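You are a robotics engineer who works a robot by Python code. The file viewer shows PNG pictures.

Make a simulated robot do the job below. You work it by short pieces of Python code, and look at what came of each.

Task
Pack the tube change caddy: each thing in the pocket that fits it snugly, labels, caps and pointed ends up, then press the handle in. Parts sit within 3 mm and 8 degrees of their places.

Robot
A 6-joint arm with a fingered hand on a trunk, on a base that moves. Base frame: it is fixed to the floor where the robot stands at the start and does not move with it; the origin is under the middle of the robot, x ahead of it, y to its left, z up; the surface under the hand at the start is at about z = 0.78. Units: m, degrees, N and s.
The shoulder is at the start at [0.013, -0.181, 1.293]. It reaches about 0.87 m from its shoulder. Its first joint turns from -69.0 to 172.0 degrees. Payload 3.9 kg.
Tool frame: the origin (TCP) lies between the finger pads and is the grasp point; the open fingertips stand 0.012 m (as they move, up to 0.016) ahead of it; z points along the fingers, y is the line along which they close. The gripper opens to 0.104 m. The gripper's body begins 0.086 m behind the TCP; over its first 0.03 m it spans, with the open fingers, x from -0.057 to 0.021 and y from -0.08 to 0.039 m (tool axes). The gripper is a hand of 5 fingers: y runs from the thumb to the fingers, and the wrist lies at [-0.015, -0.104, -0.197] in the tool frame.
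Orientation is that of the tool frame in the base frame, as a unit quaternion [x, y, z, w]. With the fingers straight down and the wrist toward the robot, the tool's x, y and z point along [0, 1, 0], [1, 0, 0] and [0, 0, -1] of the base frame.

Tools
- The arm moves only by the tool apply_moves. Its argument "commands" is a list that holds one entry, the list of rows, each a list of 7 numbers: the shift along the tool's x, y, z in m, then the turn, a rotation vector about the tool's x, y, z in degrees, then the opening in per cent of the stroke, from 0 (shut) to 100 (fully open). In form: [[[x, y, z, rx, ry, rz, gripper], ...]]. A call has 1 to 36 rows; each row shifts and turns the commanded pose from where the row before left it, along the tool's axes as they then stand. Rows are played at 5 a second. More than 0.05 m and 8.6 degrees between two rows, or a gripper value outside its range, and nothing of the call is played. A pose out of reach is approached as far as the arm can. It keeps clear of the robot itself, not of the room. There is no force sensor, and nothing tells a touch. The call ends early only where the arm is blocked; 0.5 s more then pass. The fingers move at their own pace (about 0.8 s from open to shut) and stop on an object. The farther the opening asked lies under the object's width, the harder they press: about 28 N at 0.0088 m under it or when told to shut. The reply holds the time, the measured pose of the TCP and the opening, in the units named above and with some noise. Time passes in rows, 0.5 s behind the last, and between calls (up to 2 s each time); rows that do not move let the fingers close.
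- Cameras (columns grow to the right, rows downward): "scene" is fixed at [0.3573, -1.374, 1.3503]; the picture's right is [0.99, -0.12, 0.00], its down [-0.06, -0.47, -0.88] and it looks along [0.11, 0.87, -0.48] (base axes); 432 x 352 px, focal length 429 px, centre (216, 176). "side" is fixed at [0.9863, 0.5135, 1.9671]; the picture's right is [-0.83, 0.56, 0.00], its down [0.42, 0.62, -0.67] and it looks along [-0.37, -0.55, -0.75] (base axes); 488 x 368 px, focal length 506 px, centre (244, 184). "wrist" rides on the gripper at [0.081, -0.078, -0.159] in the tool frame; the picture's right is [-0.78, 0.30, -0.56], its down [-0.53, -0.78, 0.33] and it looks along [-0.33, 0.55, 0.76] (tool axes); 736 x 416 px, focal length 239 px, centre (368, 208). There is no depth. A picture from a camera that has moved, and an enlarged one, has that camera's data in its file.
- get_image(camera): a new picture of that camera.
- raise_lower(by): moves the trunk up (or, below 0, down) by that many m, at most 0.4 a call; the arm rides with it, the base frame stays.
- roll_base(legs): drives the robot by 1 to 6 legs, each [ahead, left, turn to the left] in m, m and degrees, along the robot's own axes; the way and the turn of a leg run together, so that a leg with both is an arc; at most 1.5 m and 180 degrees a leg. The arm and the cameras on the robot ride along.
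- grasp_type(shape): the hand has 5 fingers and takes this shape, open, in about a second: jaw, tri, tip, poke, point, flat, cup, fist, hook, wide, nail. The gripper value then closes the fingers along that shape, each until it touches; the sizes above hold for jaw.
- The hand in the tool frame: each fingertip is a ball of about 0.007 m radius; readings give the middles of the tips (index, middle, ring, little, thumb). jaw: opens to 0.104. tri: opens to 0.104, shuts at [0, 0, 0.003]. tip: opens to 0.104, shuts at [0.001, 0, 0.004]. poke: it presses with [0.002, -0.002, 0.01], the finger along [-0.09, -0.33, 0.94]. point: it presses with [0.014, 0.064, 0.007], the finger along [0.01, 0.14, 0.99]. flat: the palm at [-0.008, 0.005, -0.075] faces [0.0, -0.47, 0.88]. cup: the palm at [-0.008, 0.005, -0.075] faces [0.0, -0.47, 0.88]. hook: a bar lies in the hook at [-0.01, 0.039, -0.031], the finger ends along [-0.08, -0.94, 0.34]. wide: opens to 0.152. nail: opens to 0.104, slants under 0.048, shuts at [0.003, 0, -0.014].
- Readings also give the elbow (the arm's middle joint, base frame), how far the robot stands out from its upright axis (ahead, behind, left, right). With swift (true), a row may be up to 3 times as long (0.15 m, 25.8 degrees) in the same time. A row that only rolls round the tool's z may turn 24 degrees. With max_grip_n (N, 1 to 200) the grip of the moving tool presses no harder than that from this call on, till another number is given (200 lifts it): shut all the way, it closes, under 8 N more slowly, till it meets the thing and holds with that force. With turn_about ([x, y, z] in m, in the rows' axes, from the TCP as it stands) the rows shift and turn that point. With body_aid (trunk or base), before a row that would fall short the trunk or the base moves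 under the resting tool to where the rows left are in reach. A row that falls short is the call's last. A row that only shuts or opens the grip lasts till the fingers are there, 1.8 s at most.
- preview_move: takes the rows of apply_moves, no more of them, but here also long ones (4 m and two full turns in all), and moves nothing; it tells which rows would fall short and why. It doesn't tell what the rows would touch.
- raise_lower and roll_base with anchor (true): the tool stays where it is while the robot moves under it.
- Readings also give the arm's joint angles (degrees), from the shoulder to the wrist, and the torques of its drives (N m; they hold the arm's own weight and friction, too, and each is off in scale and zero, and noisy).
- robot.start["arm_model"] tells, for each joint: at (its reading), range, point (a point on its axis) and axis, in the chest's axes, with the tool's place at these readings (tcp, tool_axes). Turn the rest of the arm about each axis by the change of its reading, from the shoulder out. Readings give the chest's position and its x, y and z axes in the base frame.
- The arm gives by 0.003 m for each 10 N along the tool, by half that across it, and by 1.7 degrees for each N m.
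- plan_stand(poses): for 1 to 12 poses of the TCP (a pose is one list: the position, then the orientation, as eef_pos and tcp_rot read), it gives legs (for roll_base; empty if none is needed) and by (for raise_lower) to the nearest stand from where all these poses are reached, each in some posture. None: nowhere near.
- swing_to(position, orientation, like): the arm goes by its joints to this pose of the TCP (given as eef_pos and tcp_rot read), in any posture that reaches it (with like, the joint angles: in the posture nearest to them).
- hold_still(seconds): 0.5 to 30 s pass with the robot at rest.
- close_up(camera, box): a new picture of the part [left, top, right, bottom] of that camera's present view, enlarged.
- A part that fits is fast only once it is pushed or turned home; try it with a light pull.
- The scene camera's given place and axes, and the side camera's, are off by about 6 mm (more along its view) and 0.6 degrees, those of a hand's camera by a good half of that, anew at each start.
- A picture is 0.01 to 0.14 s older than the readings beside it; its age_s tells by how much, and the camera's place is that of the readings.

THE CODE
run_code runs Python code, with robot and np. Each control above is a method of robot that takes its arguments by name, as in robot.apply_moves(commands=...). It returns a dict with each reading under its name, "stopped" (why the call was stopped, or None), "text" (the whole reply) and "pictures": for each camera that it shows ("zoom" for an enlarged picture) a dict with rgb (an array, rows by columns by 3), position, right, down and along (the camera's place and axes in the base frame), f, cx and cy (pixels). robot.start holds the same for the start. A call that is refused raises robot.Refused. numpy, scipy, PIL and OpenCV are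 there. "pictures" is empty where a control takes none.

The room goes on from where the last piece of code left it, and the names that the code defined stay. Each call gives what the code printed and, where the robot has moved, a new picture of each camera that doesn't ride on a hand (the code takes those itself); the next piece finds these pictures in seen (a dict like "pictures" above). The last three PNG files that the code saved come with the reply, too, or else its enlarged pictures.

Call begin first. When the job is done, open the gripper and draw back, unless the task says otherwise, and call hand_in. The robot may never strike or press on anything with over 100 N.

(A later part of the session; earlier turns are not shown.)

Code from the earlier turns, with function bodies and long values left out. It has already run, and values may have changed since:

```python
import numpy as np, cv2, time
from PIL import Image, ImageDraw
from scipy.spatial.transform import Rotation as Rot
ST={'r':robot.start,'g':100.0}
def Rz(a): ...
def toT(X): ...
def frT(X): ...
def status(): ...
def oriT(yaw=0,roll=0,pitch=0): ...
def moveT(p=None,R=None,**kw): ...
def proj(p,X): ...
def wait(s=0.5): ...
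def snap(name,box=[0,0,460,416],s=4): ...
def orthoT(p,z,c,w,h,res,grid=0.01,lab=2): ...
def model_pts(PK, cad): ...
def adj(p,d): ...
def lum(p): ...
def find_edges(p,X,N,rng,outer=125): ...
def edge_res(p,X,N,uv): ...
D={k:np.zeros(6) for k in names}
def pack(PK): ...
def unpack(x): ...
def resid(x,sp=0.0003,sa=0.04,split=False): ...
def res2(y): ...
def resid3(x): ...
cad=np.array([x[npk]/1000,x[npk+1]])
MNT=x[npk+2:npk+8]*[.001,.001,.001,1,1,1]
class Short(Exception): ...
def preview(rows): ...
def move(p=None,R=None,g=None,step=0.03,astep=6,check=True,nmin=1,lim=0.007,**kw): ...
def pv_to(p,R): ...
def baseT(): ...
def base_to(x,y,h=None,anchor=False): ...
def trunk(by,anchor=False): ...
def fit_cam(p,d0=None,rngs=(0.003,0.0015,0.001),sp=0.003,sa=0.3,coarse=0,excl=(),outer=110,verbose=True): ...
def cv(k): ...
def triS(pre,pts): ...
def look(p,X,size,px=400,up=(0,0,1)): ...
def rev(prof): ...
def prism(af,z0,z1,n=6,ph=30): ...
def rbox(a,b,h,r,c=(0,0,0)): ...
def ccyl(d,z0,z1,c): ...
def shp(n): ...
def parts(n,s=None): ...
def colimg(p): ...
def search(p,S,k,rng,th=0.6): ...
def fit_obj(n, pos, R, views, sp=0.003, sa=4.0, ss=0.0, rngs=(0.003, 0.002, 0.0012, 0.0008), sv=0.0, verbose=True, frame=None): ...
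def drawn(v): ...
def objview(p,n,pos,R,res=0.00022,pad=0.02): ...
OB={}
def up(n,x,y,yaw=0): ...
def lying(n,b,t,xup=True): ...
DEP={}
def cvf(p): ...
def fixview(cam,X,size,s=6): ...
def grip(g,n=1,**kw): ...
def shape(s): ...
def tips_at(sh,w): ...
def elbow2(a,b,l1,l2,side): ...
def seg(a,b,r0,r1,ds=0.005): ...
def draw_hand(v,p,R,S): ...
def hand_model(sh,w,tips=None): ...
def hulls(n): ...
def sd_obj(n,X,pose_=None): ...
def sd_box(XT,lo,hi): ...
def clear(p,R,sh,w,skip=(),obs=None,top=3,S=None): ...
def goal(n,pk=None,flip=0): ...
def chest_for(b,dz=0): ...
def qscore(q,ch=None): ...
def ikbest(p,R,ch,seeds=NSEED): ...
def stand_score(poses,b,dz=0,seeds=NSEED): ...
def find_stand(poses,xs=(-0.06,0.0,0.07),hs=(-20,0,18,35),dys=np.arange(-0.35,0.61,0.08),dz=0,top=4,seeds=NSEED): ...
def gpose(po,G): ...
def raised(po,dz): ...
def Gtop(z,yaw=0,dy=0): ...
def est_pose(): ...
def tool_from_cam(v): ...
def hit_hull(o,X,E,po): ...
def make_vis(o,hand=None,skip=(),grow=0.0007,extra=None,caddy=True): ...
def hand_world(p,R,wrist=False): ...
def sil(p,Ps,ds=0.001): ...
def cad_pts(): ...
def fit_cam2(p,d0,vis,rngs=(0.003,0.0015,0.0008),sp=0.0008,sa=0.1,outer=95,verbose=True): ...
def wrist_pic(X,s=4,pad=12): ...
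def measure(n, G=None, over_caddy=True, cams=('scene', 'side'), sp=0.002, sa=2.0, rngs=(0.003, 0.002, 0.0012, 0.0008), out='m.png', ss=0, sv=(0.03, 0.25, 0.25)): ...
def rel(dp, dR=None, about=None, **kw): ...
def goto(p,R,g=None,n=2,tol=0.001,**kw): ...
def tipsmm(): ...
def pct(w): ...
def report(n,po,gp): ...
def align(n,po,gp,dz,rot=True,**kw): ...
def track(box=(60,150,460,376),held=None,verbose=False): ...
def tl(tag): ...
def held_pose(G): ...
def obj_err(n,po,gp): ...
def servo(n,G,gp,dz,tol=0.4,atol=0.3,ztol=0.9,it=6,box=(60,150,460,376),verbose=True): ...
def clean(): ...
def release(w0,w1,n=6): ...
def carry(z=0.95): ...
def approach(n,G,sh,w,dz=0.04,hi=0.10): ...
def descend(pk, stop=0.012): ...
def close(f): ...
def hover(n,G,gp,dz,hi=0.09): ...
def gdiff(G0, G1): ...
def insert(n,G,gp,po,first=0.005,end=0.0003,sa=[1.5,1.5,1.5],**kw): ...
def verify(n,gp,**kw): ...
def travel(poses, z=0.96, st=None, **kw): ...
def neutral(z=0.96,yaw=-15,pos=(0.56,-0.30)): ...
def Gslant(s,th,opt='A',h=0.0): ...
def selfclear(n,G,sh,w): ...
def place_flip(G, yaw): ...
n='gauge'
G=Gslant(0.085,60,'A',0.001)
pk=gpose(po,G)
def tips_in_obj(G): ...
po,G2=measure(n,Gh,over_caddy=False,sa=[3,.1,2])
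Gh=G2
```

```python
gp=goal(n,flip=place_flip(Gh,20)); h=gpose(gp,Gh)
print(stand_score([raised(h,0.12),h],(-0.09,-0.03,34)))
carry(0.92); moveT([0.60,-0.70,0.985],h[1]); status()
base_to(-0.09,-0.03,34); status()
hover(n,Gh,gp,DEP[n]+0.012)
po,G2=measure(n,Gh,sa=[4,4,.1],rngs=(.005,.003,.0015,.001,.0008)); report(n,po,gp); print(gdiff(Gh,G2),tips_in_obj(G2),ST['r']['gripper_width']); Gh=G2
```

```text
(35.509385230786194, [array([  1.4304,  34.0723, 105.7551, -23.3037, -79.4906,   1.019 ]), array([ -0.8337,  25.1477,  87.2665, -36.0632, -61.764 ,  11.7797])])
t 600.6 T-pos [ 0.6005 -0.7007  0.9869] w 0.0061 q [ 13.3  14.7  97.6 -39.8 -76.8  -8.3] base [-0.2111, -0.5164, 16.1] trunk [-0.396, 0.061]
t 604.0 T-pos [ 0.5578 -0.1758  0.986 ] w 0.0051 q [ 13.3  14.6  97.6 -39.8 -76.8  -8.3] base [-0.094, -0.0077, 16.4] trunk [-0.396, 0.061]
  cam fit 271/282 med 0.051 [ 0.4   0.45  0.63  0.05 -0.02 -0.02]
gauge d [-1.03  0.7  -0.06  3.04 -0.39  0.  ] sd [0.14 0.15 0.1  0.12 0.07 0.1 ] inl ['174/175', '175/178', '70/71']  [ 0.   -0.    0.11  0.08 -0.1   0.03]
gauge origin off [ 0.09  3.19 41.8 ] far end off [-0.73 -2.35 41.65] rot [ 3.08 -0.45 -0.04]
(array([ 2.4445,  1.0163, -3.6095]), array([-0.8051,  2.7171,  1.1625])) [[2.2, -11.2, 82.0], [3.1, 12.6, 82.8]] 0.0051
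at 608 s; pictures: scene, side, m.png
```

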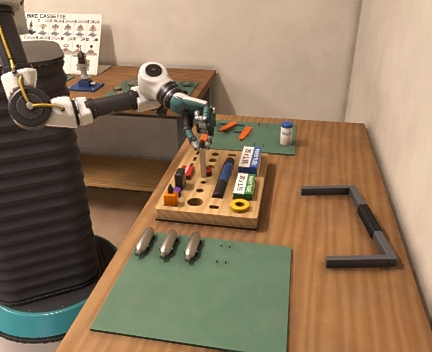

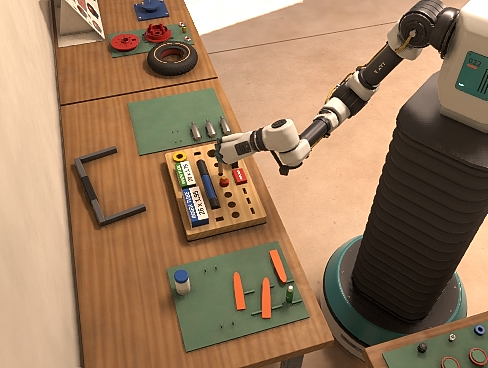

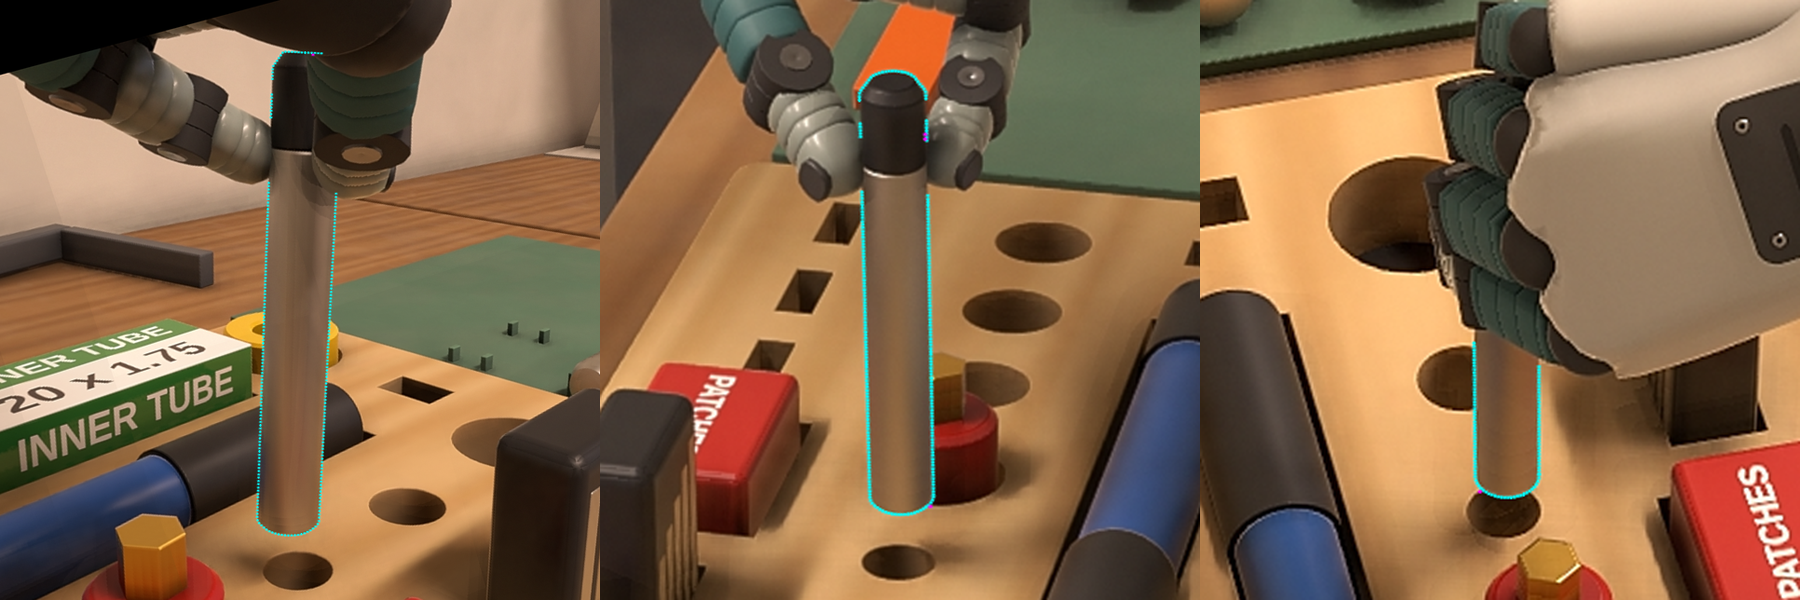

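```python
lib21=r'''
def autobox(held=None,W=340):
    p,R=est_pose(); w=adj(ST['w'],MNT); X,N,ids=cad_pts(); ex={}
    if held: Ro=R@held[1][1].T; ex={held[0]:(p-Ro@held[1][0],Ro)}
    k=make_vis(w['position'],hand_world(p,R,True),skip=list(ex),extra=ex,caddy=False)(X)&((X-w['position'])@w['along']>0.03)
    uv=proj(w,X[k]); wt=np.exp(-np.linalg.norm(X[k]-p,axis=1)/0.12); H=W*416/736; best=None
    for l in range(0,736-W,10):
        for t in range(0,int(416-H),10):
            c=wt[(uv[:,0]>l+8)&(uv[:,0]<l+W-8)&(uv[:,1]>t+8)&(uv[:,1]<t+H-8)].sum()
            if best is None or c>best[0]: best=(c,(l,t,l+W,t+H))
    return best[1]
'''
exec(lib21)
align(n,po,gp,DEP[n]+0.006)
po,G2=measure(n,Gh,sa=[2,2,.1],sp=0.001,rngs=(.002,.0012,.0008)); report(n,po,gp); print(gdiff(Gh,G2)); Gh=G2
bx=autobox((n,Gh)); print(bx)
po=servo(n,Gh,gp,DEP[n]+0.002,tol=0.55,atol=0.6,it=6,box=bx)
po,Gh=insert(n,Gh,gp,po,end=0.0003,sa=[1.5,1.5,.1])
```

```text
cam fit 240/265 med 0.060 [0.61 0.48 0.19 0.03 0.05 0.02]
gauge d [-0.08  0.13 -0.03  0.1   0.01  0.  ] sd [0.14 0.16 0.1  0.12 0.07 0.1 ] inl ['172/174', '178/183', '56/58']  [ 0.   -0.    0.06  0.19 -0.06  0.06]
gauge origin off [-0.43  1.15 32.97] far end off [-0.56  1.25 32.97] rot [-0.06 -0.07 -0.05]
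(array([ 0.1682, -0.0069, -0.2179]), array([-0.0144,  0.1033,  0.0169]))
(0, 90, 340, 282.17391304347825)
  servo [-0.3   1.18 33.  ] [-0.03 -0.07  0.  ]
  servo [ 0.41  0.49 30.31] [-0.08 -0.04  0.  ]
  servo [ 0.16 -0.48 29.56] [-0.04 -0.07  0.  ]
  cam fit 227/254 med 0.068 [ 0.62 -0.22  0.52 -0.04  0.07 -0.03]
gauge d [-0.21 -0.35  1.69 -1.28  3.56  0.  ] sd [0.16 0.18 0.19 0.14 0.08 0.1 ] inl ['148/158', '168/168', '44/45']  [ 0.   -0.   -0.03  0.1  -0.07  0.07]
 entered [-4.57 -2.59 27.84] [-1.45  3.24  0.  ] slip [-1.57 -5.01 -0.71] [ 1.98  0.03 -3.23]
Traceback (most recent call last):
  File "code71", line 19, in <module>
    po,Gh=insert(n,Gh,gp,po,end=0.0003,sa=[1.5,1.5,.1])
          ~~~~~~^^^^^^^^^^^^^^^^^^^^^^^^^^^^^^^^^^^^^^^
Short: did not enter
at 615 s; pictures: scene, side, m.png
```

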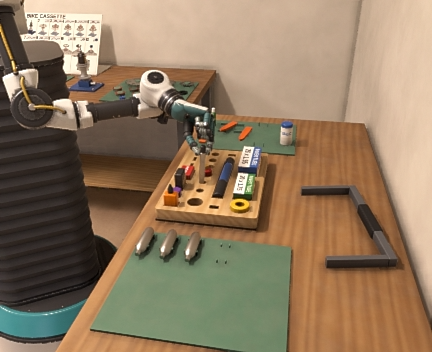

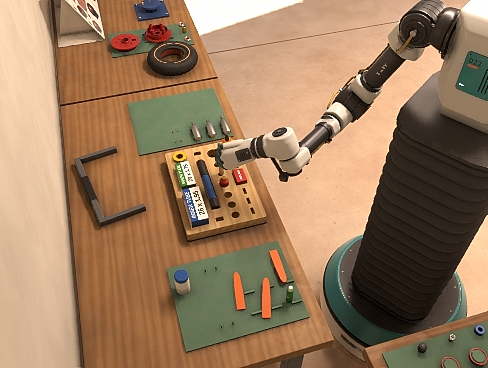

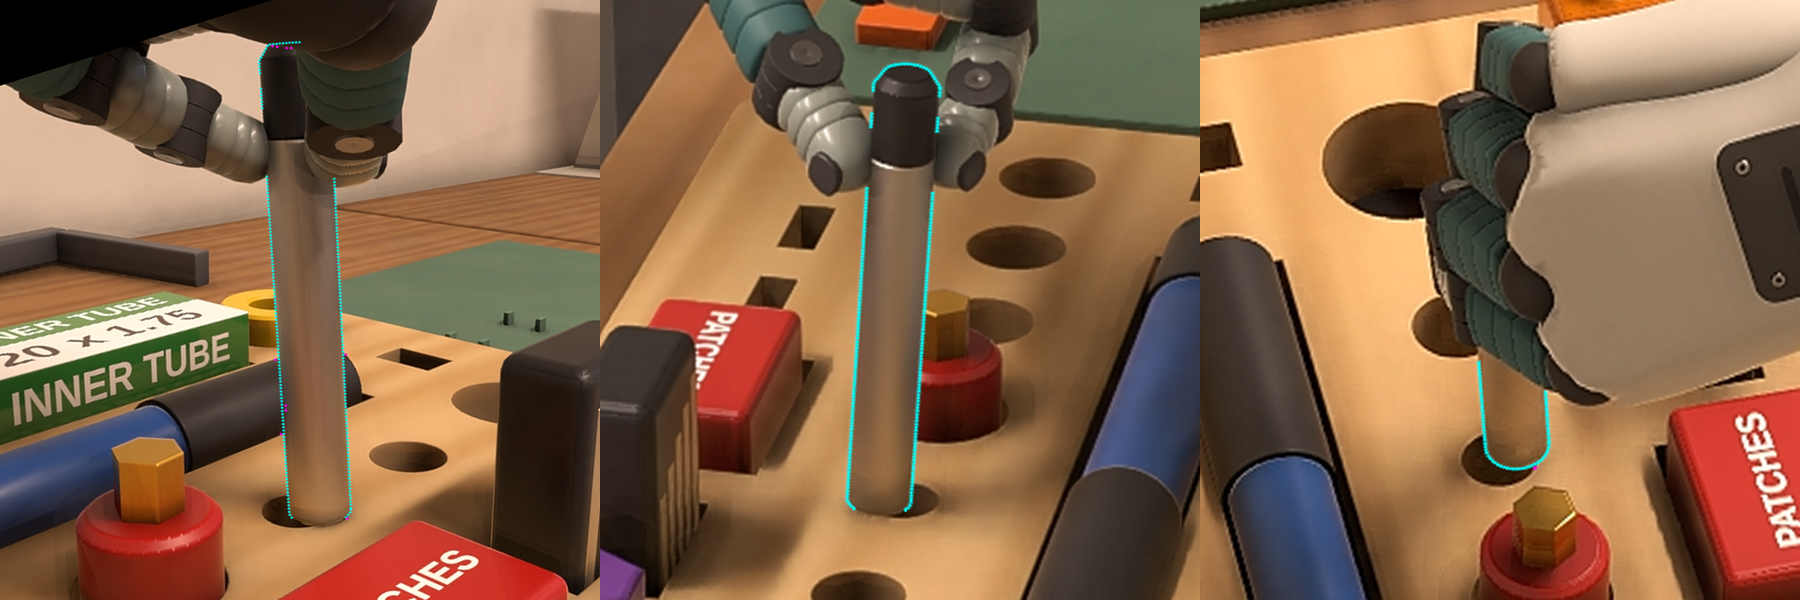

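```python
rel([0,0,0.020],step=0.004,check=False)
po,G2=measure(n,Gh,sa=[3,3,.1],sp=0.002,rngs=(.005,.003,.002,.0012,.0008)); report(n,po,gp); print(gdiff(Gh,G2),tips_in_obj(G2),ST['r']['gripper_width']); Gh=G2
align(n,po,gp,DEP[n]+0.016); wait(0.5)
for k in range(6):
    rel([0,0,-0.002],check=False); wait(0.5); track(bx,held=(n,Gh)); d,a=obj_err(n,held_pose(Gh),gp); print(np.round(d,2),np.round(a,2),'vis-cmd',np.round(toT(ST['tool'][0]-ST['cmd'][0])*1000,2))
```

```text
cam fit 273/282 med 0.056 [-0.19 -1.17 -0.09  0.04  0.1  -0.06]
gauge d [ 0.7   0.6   0.48  1.97 -2.18 -0.  ] sd [0.15 0.16 0.12 0.12 0.08 0.1 ] inl ['166/175', '168/182', '63/63']  [ 0.    0.    0.07 -0.   -0.1   0.02]
gauge origin off [ 2.71  2.23 43.37] far end off [-1.37 -1.22 43.23] rot [ 1.92 -2.27 -0.07]
(array([ 0.2998,  4.1907, -1.7842]), array([-1.4543,  1.0989,  2.2984])) [[1.9, -11.6, 81.8], [3.9, 12.0, 82.9]] 0.0084
[ 1.57  0.21 42.12] [ 0.12 -0.13  0.  ] vis-cmd [ 1.26 -0.85  0.25]
[ 0.91 -0.55 40.61] [ 0.14 -0.12  0.  ] vis-cmd [ 0.62 -1.63  0.75]
[ 1.21 -0.1  39.06] [ 0.14 -0.13  0.  ] vis-cmd [ 0.91 -1.19  1.19]
[ 0.8  -0.06 37.2 ] [ 0.13 -0.16  0.  ] vis-cmd [ 0.44 -1.14  1.34]
[ 0.88  0.88 35.27] [ 0.13 -0.15  0.  ] vis-cmd [ 0.55 -0.2   1.4 ]
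[ 1.54  1.1  33.49] [ 0.12 -0.16  0.  ] vis-cmd [1.2  0.04 1.62]
at 625 s; pictures: scene, side, m.png
```

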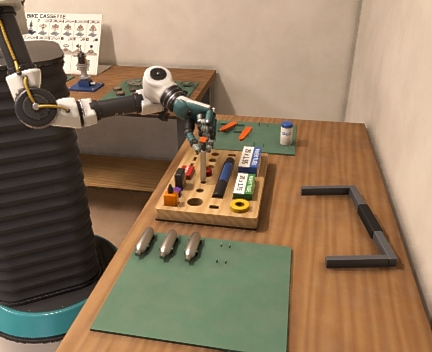

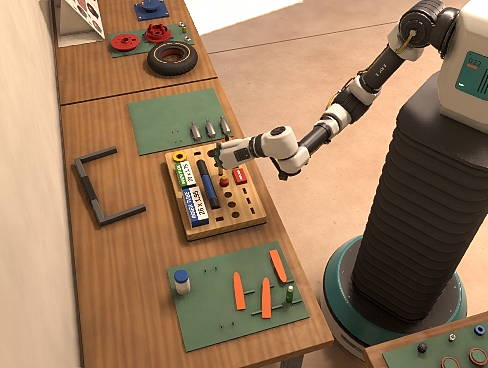

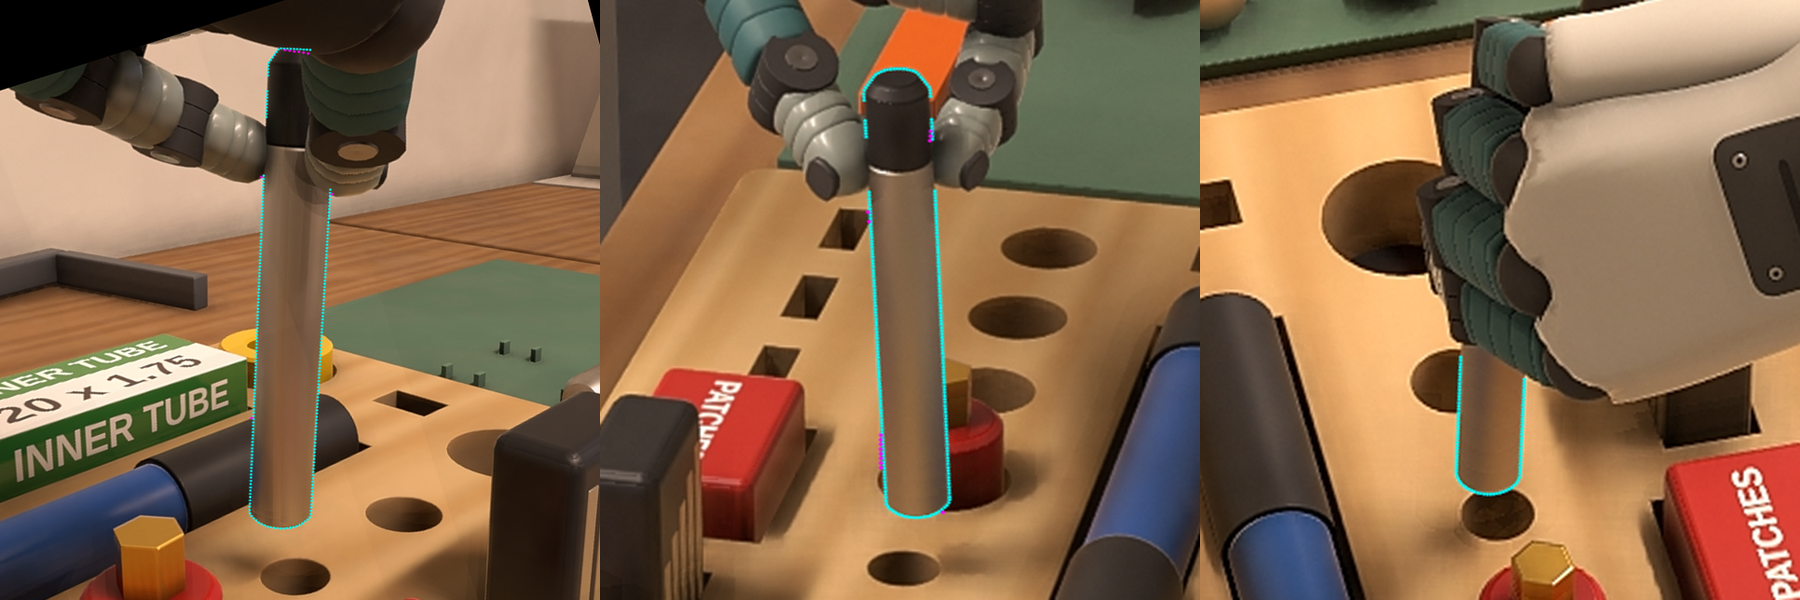

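```python
lib22=r'''
def enter(n,G,gp,box,sa,tol=0.45,atol=0.7,tries=4,gap=0.0011,**kw):
    dep=cad[0]-gp[0][2]
    for t in range(tries):
        po=servo(n,G,gp,dep+gap,tol=tol,atol=atol,ztol=0.6,it=8,box=box,verbose=False); d,a=obj_err(n,po,gp); print(' try',t,np.round(d,2),np.round(a,2))
        for k in range(3):
            rel([0,0,-(0.0022 if k==0 else 0.0013)],check=False)
            po,G2=measure(n,G,sp=0.001,sa=sa,rngs=(.003,.002,.0012,.0008),**kw); d,a=obj_err(n,po,gp); hz=toT(held_pose(G)[0]-gp[0])[2]*1000
            print('  step',np.round(d,2),np.round(a,2),'if rigid z %.2f'%hz)
            if d[2]<dep*1000-1.2 and np.linalg.norm(d[:2])<1.8: return po,G2
            if d[2]-hz>0.6 or np.linalg.norm(d[:2])>1.8: break
        rel([0,0,0.005],check=False)
        po,G=measure(n,G,sp=0.001,sa=sa,rngs=(.003,.002,.0012,.0008),**kw)
    raise Short('did not enter')
def sink(n,G,gp,po,sa,end=0.0003,stages=(0.5,1.0),**kw):
    z0=po[0][2]-gp[0][2]
    for f in stages:
        d,a=obj_err(n,po,gp); align(n,po,gp,z0+(end-z0)*f,step=0.002,check=False,rot=np.linalg.norm(a)>0.7)
        po,G2=measure(n,G,sp=0.001,sa=sa,rngs=(.003,.002,.0012,.0008),**kw); d,a=obj_err(n,po,gp); s,t=gdiff(G,G2); G=G2
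        print(' sink',np.round(d,2),np.round(a,2),'slip',np.round(s,2),np.round(t,2),'w',ST['r']['gripper_width'])
        if d[2]>(z0+(end-z0)*f)*1000+3.5: raise Short('stuck')
    return po,G
'''
exec(lib22)
po,Gh=measure(n,Gh,sa=[2,2,.1],sp=0.001,rngs=(.002,.0012,.0008)); report(n,po,gp)
po,Gh=enter(n,Gh,gp,bx,[2,2,.1])
po,Gh=sink(n,Gh,gp,po,[1.5,1.5,.1])
```

```text
cam fit 249/274 med 0.063 [ 0.37  0.83  0.59  0.05 -0.01  0.05]
gauge d [-0.4  -0.12  0.27 -0.72  1.61  0.  ] sd [0.14 0.16 0.12 0.12 0.07 0.1 ] inl ['171/176', '177/183', '49/50']  [-0.   -0.    0.01  0.17 -0.07  0.03]
gauge origin off [-0.94  0.13 33.83] far end off [ 1.63  1.18 33.79] rot [-0.59  1.43 -0.06]
 try 0 [-0.17 -0.41 28.82] [-0.15 -0.22  0.  ]
  cam fit 205/231 med 0.065 [-0.23  0.28  1.29 -0.01 -0.    0.02]
gauge d [ 1.03 -0.26  0.05 -1.81  0.33  0.  ] sd [0.24 0.33 0.39 0.39 0.19 0.1 ] inl ['22/40', '27/58', '7/20']  [-0.   -0.   -0.2   0.   -0.04  0.  ]
  step [ 0.73 -3.6  26.69] [-1.96  0.12  0.  ] if rigid z 26.59
  cam fit 215/234 med 0.061 [ 0.4   0.56  0.73  0.08  0.02 -0.02]
gauge d [ 0.84  0.83 -0.84 -0.16  3.62  0.  ] sd [0.2  0.3  0.13 0.33 0.14 0.1 ] inl ['26/59', '28/56', '17/41']  [ 0.   -0.   -0.08  0.02 -0.02  0.17]
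 try 1 [ 0.11  0.05 29.58] [-0.13  0.09  0.  ]
  cam fit 194/218 med 0.049 [ 0.3   0.49 -0.22  0.08  0.02 -0.03]
gauge d [-0.29  0.05 -0.01 -0.43  0.91  0.  ] sd [0.24 0.39 0.14 0.46 0.18 0.1 ] inl ['20/44', '25/58', '7/25']  [-0.   -0.   -0.08  0.07 -0.04  0.  ]
  step [-2.86 -0.55 26.91] [-0.55  1.03  0.  ] if rigid z 26.91
  cam fit 200/222 med 0.056 [ 0.67  0.26 -0.15  0.02  0.05  0.03]
gauge d [-0.68  0.02 -0.79 -0.49  0.63  0.  ] sd [0.19 0.36 0.16 0.39 0.14 0.1 ] inl ['24/55', '25/53', '20/48']  [-0.   -0.   -0.1  -0.02 -0.03  0.03]
 try 2 [ 0.14  0.33 29.62] [ 0.11 -0.13  0.  ]
  cam fit 203/230 med 0.061 [ 0.28 -0.13  0.16 -0.02  0.03 -0.14]
gauge d [ 0.05  0.58 -0.1   1.5   0.31 -0.  ] sd [0.21 0.27 0.23 0.3  0.2  0.1 ] inl ['22/41', '18/59', '21/49']  [-0.    0.   -0.17 -0.   -0.13 -0.01]
  step [ 0.09  2.12 27.9 ] [1.6  0.19 0.  ] if rigid z 27.97
  cam fit 210/232 med 0.057 [ 0.9  -0.16  0.5   0.05  0.05 -0.02]
gauge d [-1.29  0.71 -0.9   0.1  -1.2  -0.  ] sd [0.22 0.3  0.24 0.31 0.19 0.1 ] inl ['9/34', '20/54', '11/41']  [ 0.   -0.    0.11  0.05  0.05  0.06]
 try 3 [ 0.18 -0.04 29.03] [0.02 0.06 0.  ]
  cam fit 207/222 med 0.057 [ 0.85 -1.35 -0.5  -0.06  0.06  0.08]
gauge d [-1.47  0.42 -0.41 -1.17  0.63  0.  ] sd [0.27 0.35 0.38 0.4  0.23 0.1 ] inl ['20/41', '22/47', '6/24']  [ 0.   -0.    0.12 -0.03 -0.04  0.  ]
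  step [-2.73  0.03 26.05] [-1.13  0.64  0.  ] if rigid z 26.44
  cam fit 217/237 med 0.059 [ 1.05  0.78 -0.57  0.02  0.02 -0.07]
gauge d [-1.63  0.78 -0.71 -1.43  0.56  0.  ] sd [0.23 0.31 0.21 0.34 0.19 0.1 ] inl ['27/52', '20/49', '18/46']  [ 0.   -0.    0.22 -0.08 -0.06  0.2 ]
Traceback (most recent call last):
  File "code73", line 27, in <module>
    po,Gh=enter(n,Gh,gp,bx,[2,2,.1])
          ~~~~~^^^^^^^^^^^^^^^^^^^^^
Short: did not enter
at 672 s; pictures: scene, side, m.png
```

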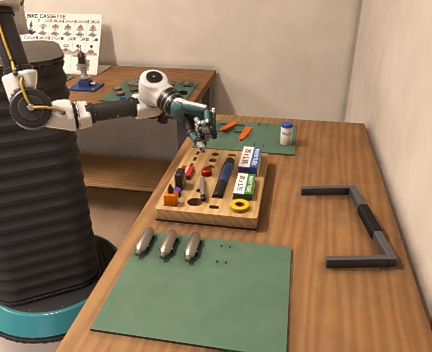

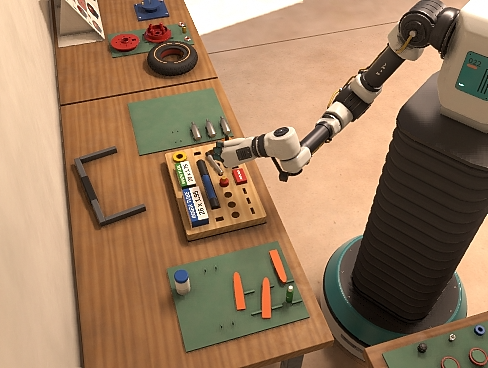

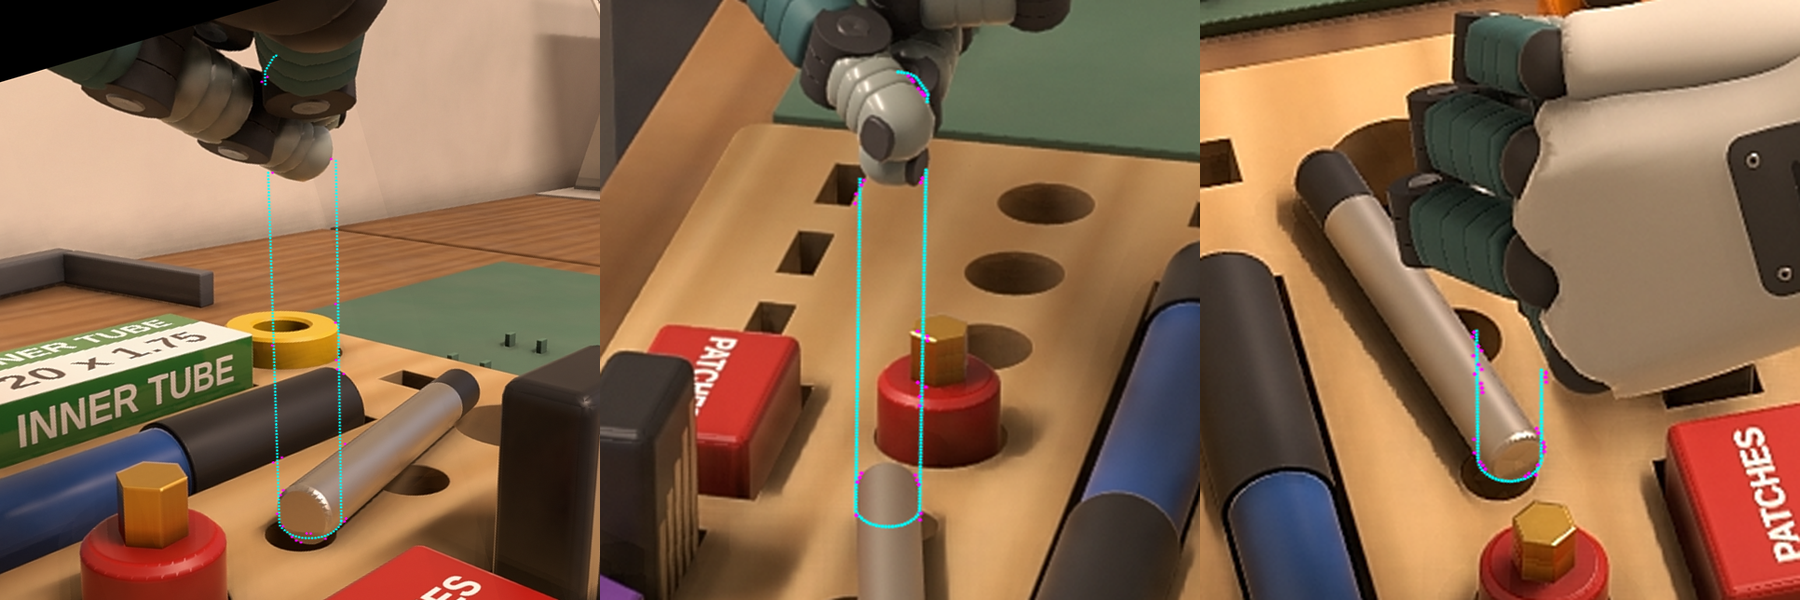

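```python
print(ST['r']['gripper_width'],tipsmm())
rel([0,0,0.05],step=0.015); grip(40)
moveT([0.56,-0.36,0.96],oriT(15)); 
h=snap('g0',[60,60,460,400]); D['g0']=fit_cam2(h,MNT,make_vis(adj(h,MNT)['position'],hand_world(*est_pose(),True),skip=['gauge'],caddy=False))
Image.fromarray(orthoT(cv('g0'),0.8233,[0.58,-0.30],0.24,0.24,0.00025)).save('a.png')
```

```text
0.0003 [[2.8, -2.3, 1.4], [-8.6, -3.6, -46.7], [-25.1, -7.0, -55.0], [-36.7, -8.1, -62.2], [-6.4, -1.5, 1.1]]
Traceback (most recent call last):
  File "code74", line 4, in <module>
    moveT([0.56,-0.36,0.96],oriT(15));
    ~~~~~^^^^^^^^^^^^^^^^^^^^^^^^^^^^
Short: path bad: margin -999.0 jump 11.0 q [-13.0217  58.0486 107.7274   6.5109 -71.0549  29.4564]
at 676 s; pictures: scene, side
```

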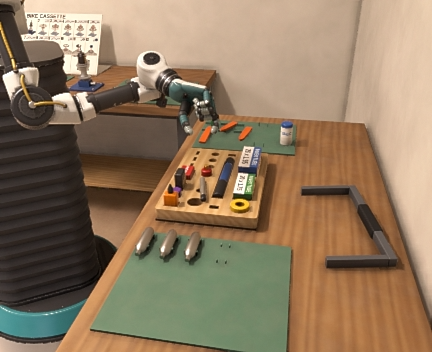

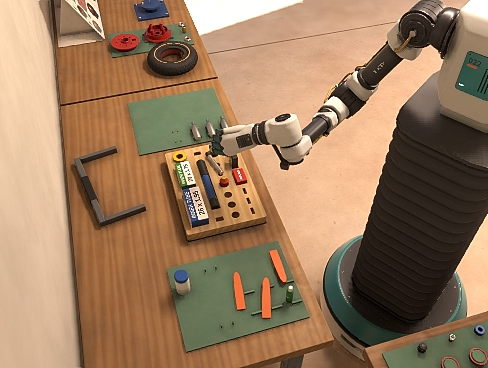

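```python
neutral(); base_to(-0.08,-0.28,32); moveT([0.57,-0.37,0.95],oriT(10))
h=snap('g0',[60,60,460,400]); D['g0']=fit_cam2(h,MNT,make_vis(adj(h,MNT)['position'],hand_world(*est_pose(),True),skip=['gauge'],caddy=False))
Image.fromarray(orthoT(cv('g0'),0.8233,[0.58,-0.30],0.24,0.24,0.00025)).save('a.png')
```

```text
cam fit 350/360 med 0.042 [-0.25  0.12  0.57  0.09  0.03  0.06]
at 687 s; pictures: scene, side, a.png
```

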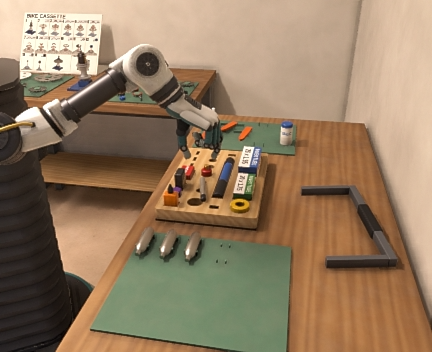

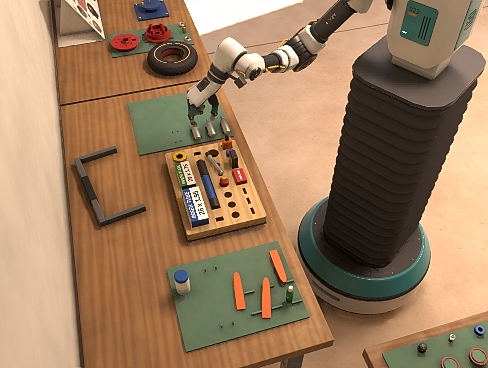

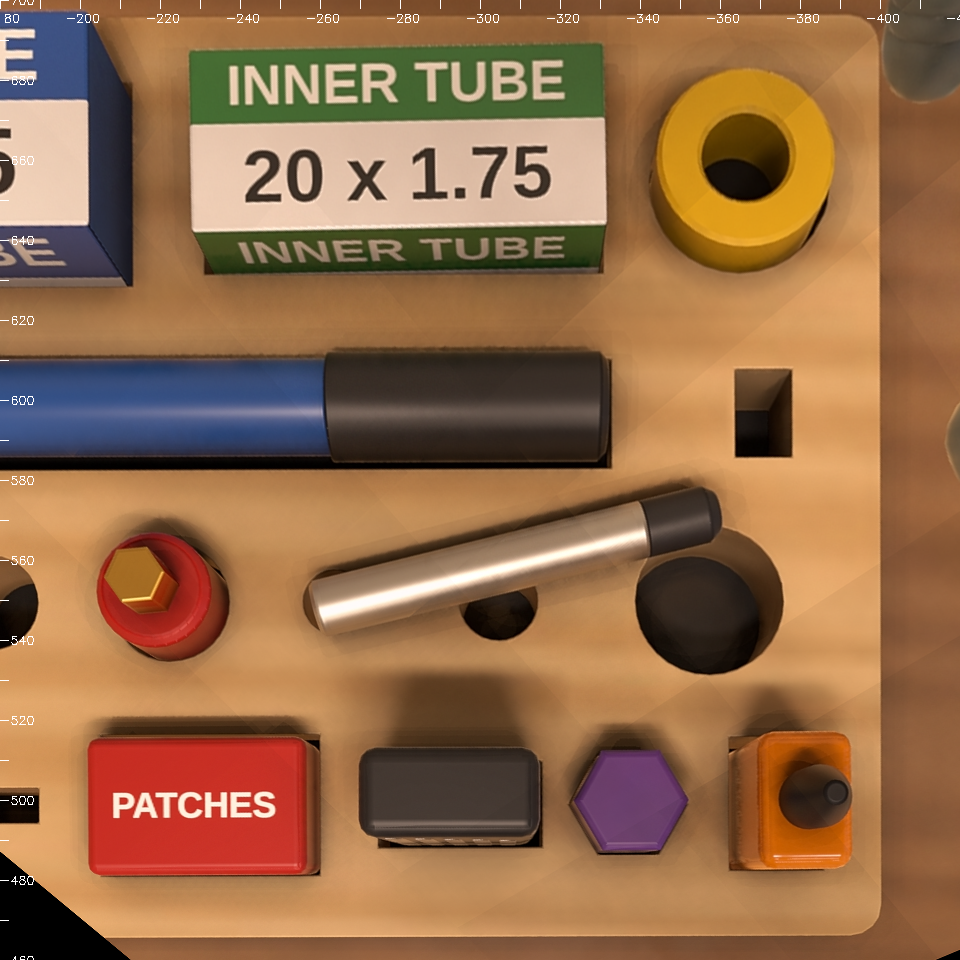

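```python
n='gauge'; lying(n,[548.5,-259,823.3],[570.5,-360,823.3])
po,_=measure(n,None,sp=0.002,sa=[1,.1,2],rngs=(.002,.0012,.0008)); OB[n]=po; print(toT(po[0])*1000,toT(po[1][:,2]),toT(po[1][:,0]))
b=toT(po[0])*1000; lying(n,b,b+100*toT(po[1][:,2]))
for s in [0.086,0.090,0.094]:
    for th in [58,64,70]:
        G=Gslant(s,th,'A',-0.0005); print(s,th,clear(*gpose(OB[n],G),'tip',0.021,skip=[n],top=4))
G=Gslant(0.090,62,'A',-0.0005); pk=gpose(OB[n],G)
for yaw in [15,35]:
    pl=gpose(goal(n,flip=place_flip(G,yaw)),G)
    print(yaw,find_stand([pk,raised(pk,0.1),raised(pl,0.09),pl],xs=(-0.15,-0.08,0),hs=(18,35,50),dys=np.arange(-0.2,0.4,0.06),top=2))
```

```text
cam fit 220/223 med 0.047 [-0.25 -0.38  0.6   0.    0.03  0.02]
gauge d [ 0.9   0.63  0.22 -0.19 -0.    1.44] sd [0.07 0.07 0.18 0.09 0.1  0.04] inl ['195/198', '121/128', '175/182']  [0.   0.   0.05 0.06 0.01 0.1 ]
[ 547.6777 -258.7666  823.2899] [ 0.2373 -0.9714  0.0033] [-0.0001  0.0034  1.    ]
0.086 58 [(-0.5, 'caddy', 't0'), (0.0, 'pump', 't0'), (18.3, 'oil', 'f4'), (22.5, 'hex', 'f4')]
0.086 64 [(-0.5, 'caddy', 't0'), (-0.1, 'pump', 't0'), (18.0, 'oil', 'f4'), (20.5, 'hex', 'f4')]
0.086 70 [(-0.5, 'caddy', 't0'), (-0.3, 'pump', 't0'), (18.3, 'hex', 'f4'), (18.6, 'oil', 'f4')]
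0.09 58 [(-0.5, 'caddy', 't0'), (3.1, 'pump', 't0'), (19.1, 'oil', 'f4'), (24.8, 'hex', 'f4')]
0.09 64 [(-0.5, 'caddy', 't0'), (3.0, 'pump', 't0'), (18.8, 'oil', 'f4'), (23.2, 'hex', 'f4')]
0.09 70 [(-0.5, 'caddy', 't0'), (2.3, 'pump', 't0'), (18.5, 'oil', 'f4'), (21.3, 'hex', 'f4')]
0.094 58 [(-0.5, 'caddy', 't0'), (7.0, 'pump', 't0'), (19.8, 'oil', 'f4'), (27.6, 'hex', 't4')]
0.094 64 [(-0.5, 'caddy', 't0'), (6.9, 'pump', 't0'), (19.7, 'oil', 'f4'), (26.2, 'hex', 'f4')]
0.094 70 [(-0.5, 'caddy', 't0'), (5.8, 'pump', 't0'), (19.2, 'oil', 'f4'), (24.7, 'hex', 'f4')]
15 [(np.float64(21.1), (-0.15, -0.26, 35), [[23, 37, 59, 61, -49, 2], [19, 45, 77, 60, -57, 18], [36, 0, 56, -66, -71, 8], [37, 1, 36, -72, -64, 27]]), (np.float64(16.0), (-0.15, -0.2, 35), [[22, 43, 54, 72, -49, -6], [14, 54, 75, 72, -53, 12], [30, 6, 66, -59, -71, 3], [29, 6, 49, -66, -63, 20]])]
35 [(np.float64(21.6), (-0.15, -0.44, 50), [[15, 36, 69, 42, -43, 30], [12, 45, 86, 43, -53, 43], [36, 3, 56, -63, -66, 5], [37, 3, 37, -71, -58, 24]]), (np.float64(18.7), (-0.15, -0.38, 50), [[6, 44, 73, 52, -39, 29], [0, 57, 89, 54, -43, 46], [27, 7, 70, -56, -67, -1], [26, 7, 54, -64, -59, 16]])]
at 687 s; pictures: scene, side, m.png
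```

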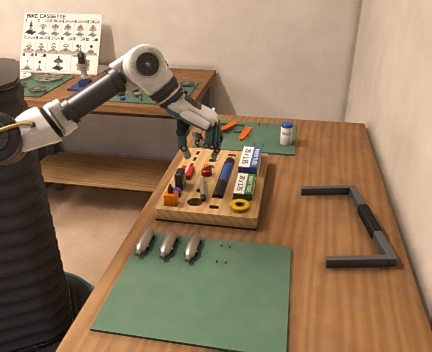

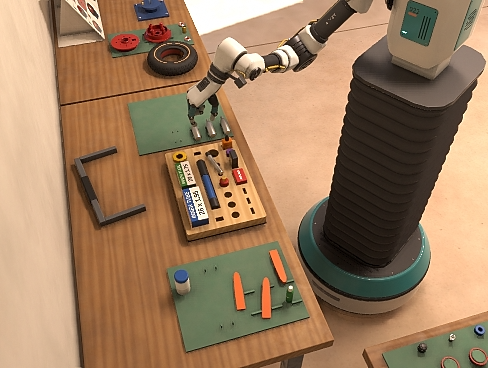

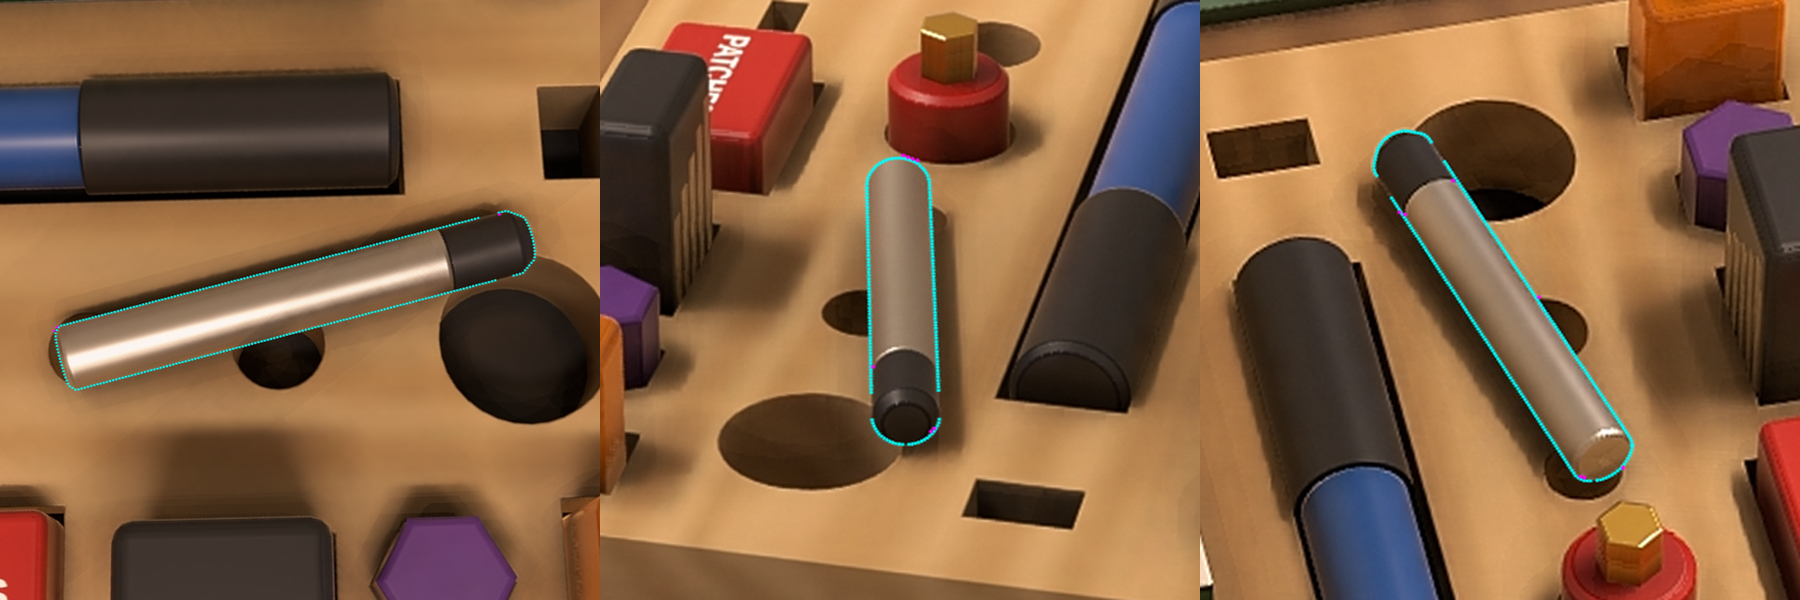

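```python
def rollG(G,b): return Rz(b)@G[0],Rz(b)@G[1]
G0=Gslant(0.092,62,'A',0.0)
for b in [10,-10]:
    G=rollG(G0,b); pk=gpose(OB[n],G); print(b,toT(pk[1][:,1]))
G=rollG(G0,10 if toT(gpose(OB[n],rollG(G0,10))[1][:,1])[2]>0 else -10); G=(G[0]-G[1][:,0]*0.0015,G[1]); pk=gpose(OB[n],G)
base_to(-0.15,-0.25,35); status()
pk=approach(n,G,'tip',0.022,dz=0.022)
def servo_tool(p,R,box,tol=0.6,it=4):
    for i in range(it+1):
        wait(0.5); pt,Rt=track(box); e=p-pt; a=np.degrees(Rot.from_matrix(R@Rt.T).magnitude())
        if (np.linalg.norm(e)*1000<tol and a<0.7) or i==it: break
        c,Rc=ST['cmd']; move(c+e*(0.8 if np.linalg.norm(e)<0.002 else 1),(R@Rt.T@Rc) if a>0.4 else Rc,step=0.004,check=False)
    print('tool off',np.round(-toT(e)*1000,2),round(a,2))
OB_g=OB[n]; bx=autobox(); print(bx)
servo_tool(*raised(pk,0.008),bx); servo_tool(*pk,bx)
po,_=measure(n,None,sp=0.001,sa=[1,.1,1],rngs=(.002,.0012,.0008)); pt,Rt=ST['tool']; Gn=(po[1].T@(pt-po[0]),po[1].T@Rt); print(tips_in_obj(Gn))
```

```text
10 [0.9565 0.2342 0.1736]
-10 [ 0.9568  0.2331 -0.1736]
t 689.5 T-pos [ 0.5034 -0.3095  0.9476] w 0.0424 q [ 14.4  30.6 103.4  15.6 -82.1  26.9] base [-0.2165, -0.1926, 17.1] trunk [-0.396, 0.061]
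clear [(-4.0, 'caddy', 't4'), (6.2, 'pump', 't0'), (11.6, 'oil', 'f4')]
(60, 150, 400, 342.17391304347825)
tool off [ 0.73  0.22 -0.63] 0.17
tool off [ 0.    0.21 -0.35] 0.18
  cam fit 218/225 med 0.060 [-1.45 -0.17  0.63 -0.1  -0.02 -0.02]
gauge d [ 0.17 -0.06 -0.16  0.08  0.    0.  ] sd [0.1  0.09 0.16 0.09 0.1  0.05] inl ['218/224', '0/0', '168/181']  [-0.    0.    0.   -0.   -0.15  0.17]
[[1.8, -17.8, 92.7], [-3.6, 18.5, 93.6]]
at 704 s; pictures: scene, side, m.png
```

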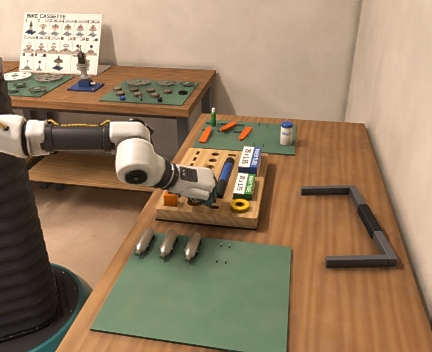

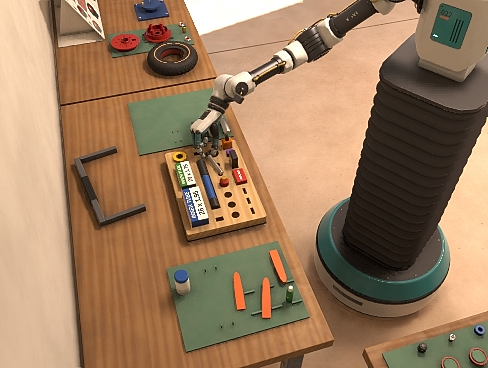

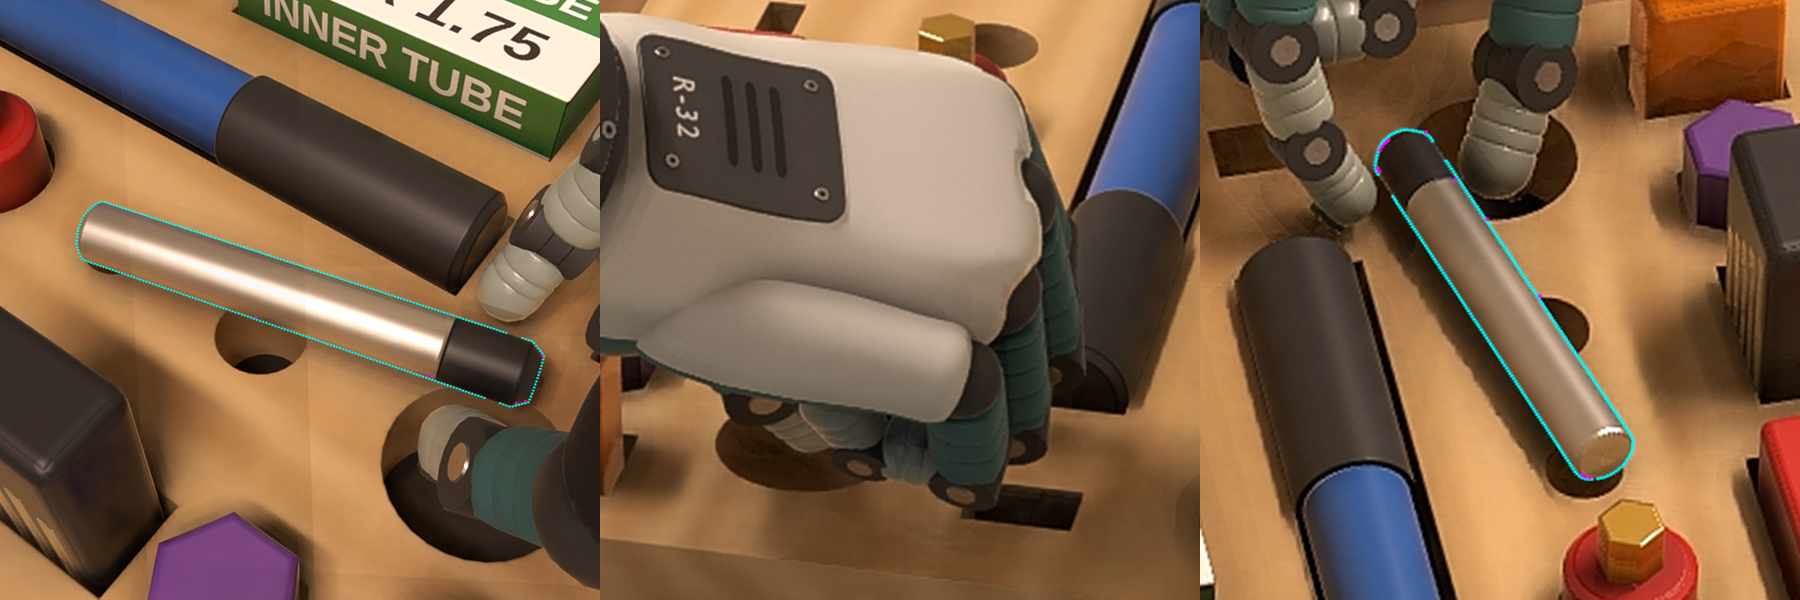

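```python
close(7); rel([0,0,0.02],step=0.005)
po,Gh=measure(n,Gn,sp=0.002,sa=[8,.1,3],rngs=(.008,.005,.003,.0015,.001,.0008)); print(gdiff(Gn,Gh),tips_in_obj(Gh),ST['r']['gripper_width'],toT(po[0])*1000,toT(po[1][:,2]))
```

```text
w 0.0097 [[0.3, 12.4, 3.9], [-8.1, -3.2, -56.6], [-25.4, -5.9, -63.9], [-35.7, -6.3, -69.1], [0.6, -11.7, 3.2]]
  cam fit 246/257 med 0.046 [ 0.38 -0.65  0.41 -0.03 -0.01 -0.07]
gauge d [ 0.62 -0.28  0.16 -0.12 -0.   -0.67] sd [0.17 0.14 0.24 0.18 0.1  0.08] inl ['46/134', '0/0', '148/158']  [ 0.   -0.   -0.   -0.    0.31  0.24]
(array([-0.4714,  1.3429, -0.008 ]), array([-0.2737, -0.2271,  0.5782])) [[0.9, -12.0, 92.0], [-2.5, 11.9, 92.3]] 0.0093 [ 547.8308 -259.3951  843.1825] [ 0.2258 -0.9742  0.0044]
at 707 s; pictures: scene, side, m.png
```

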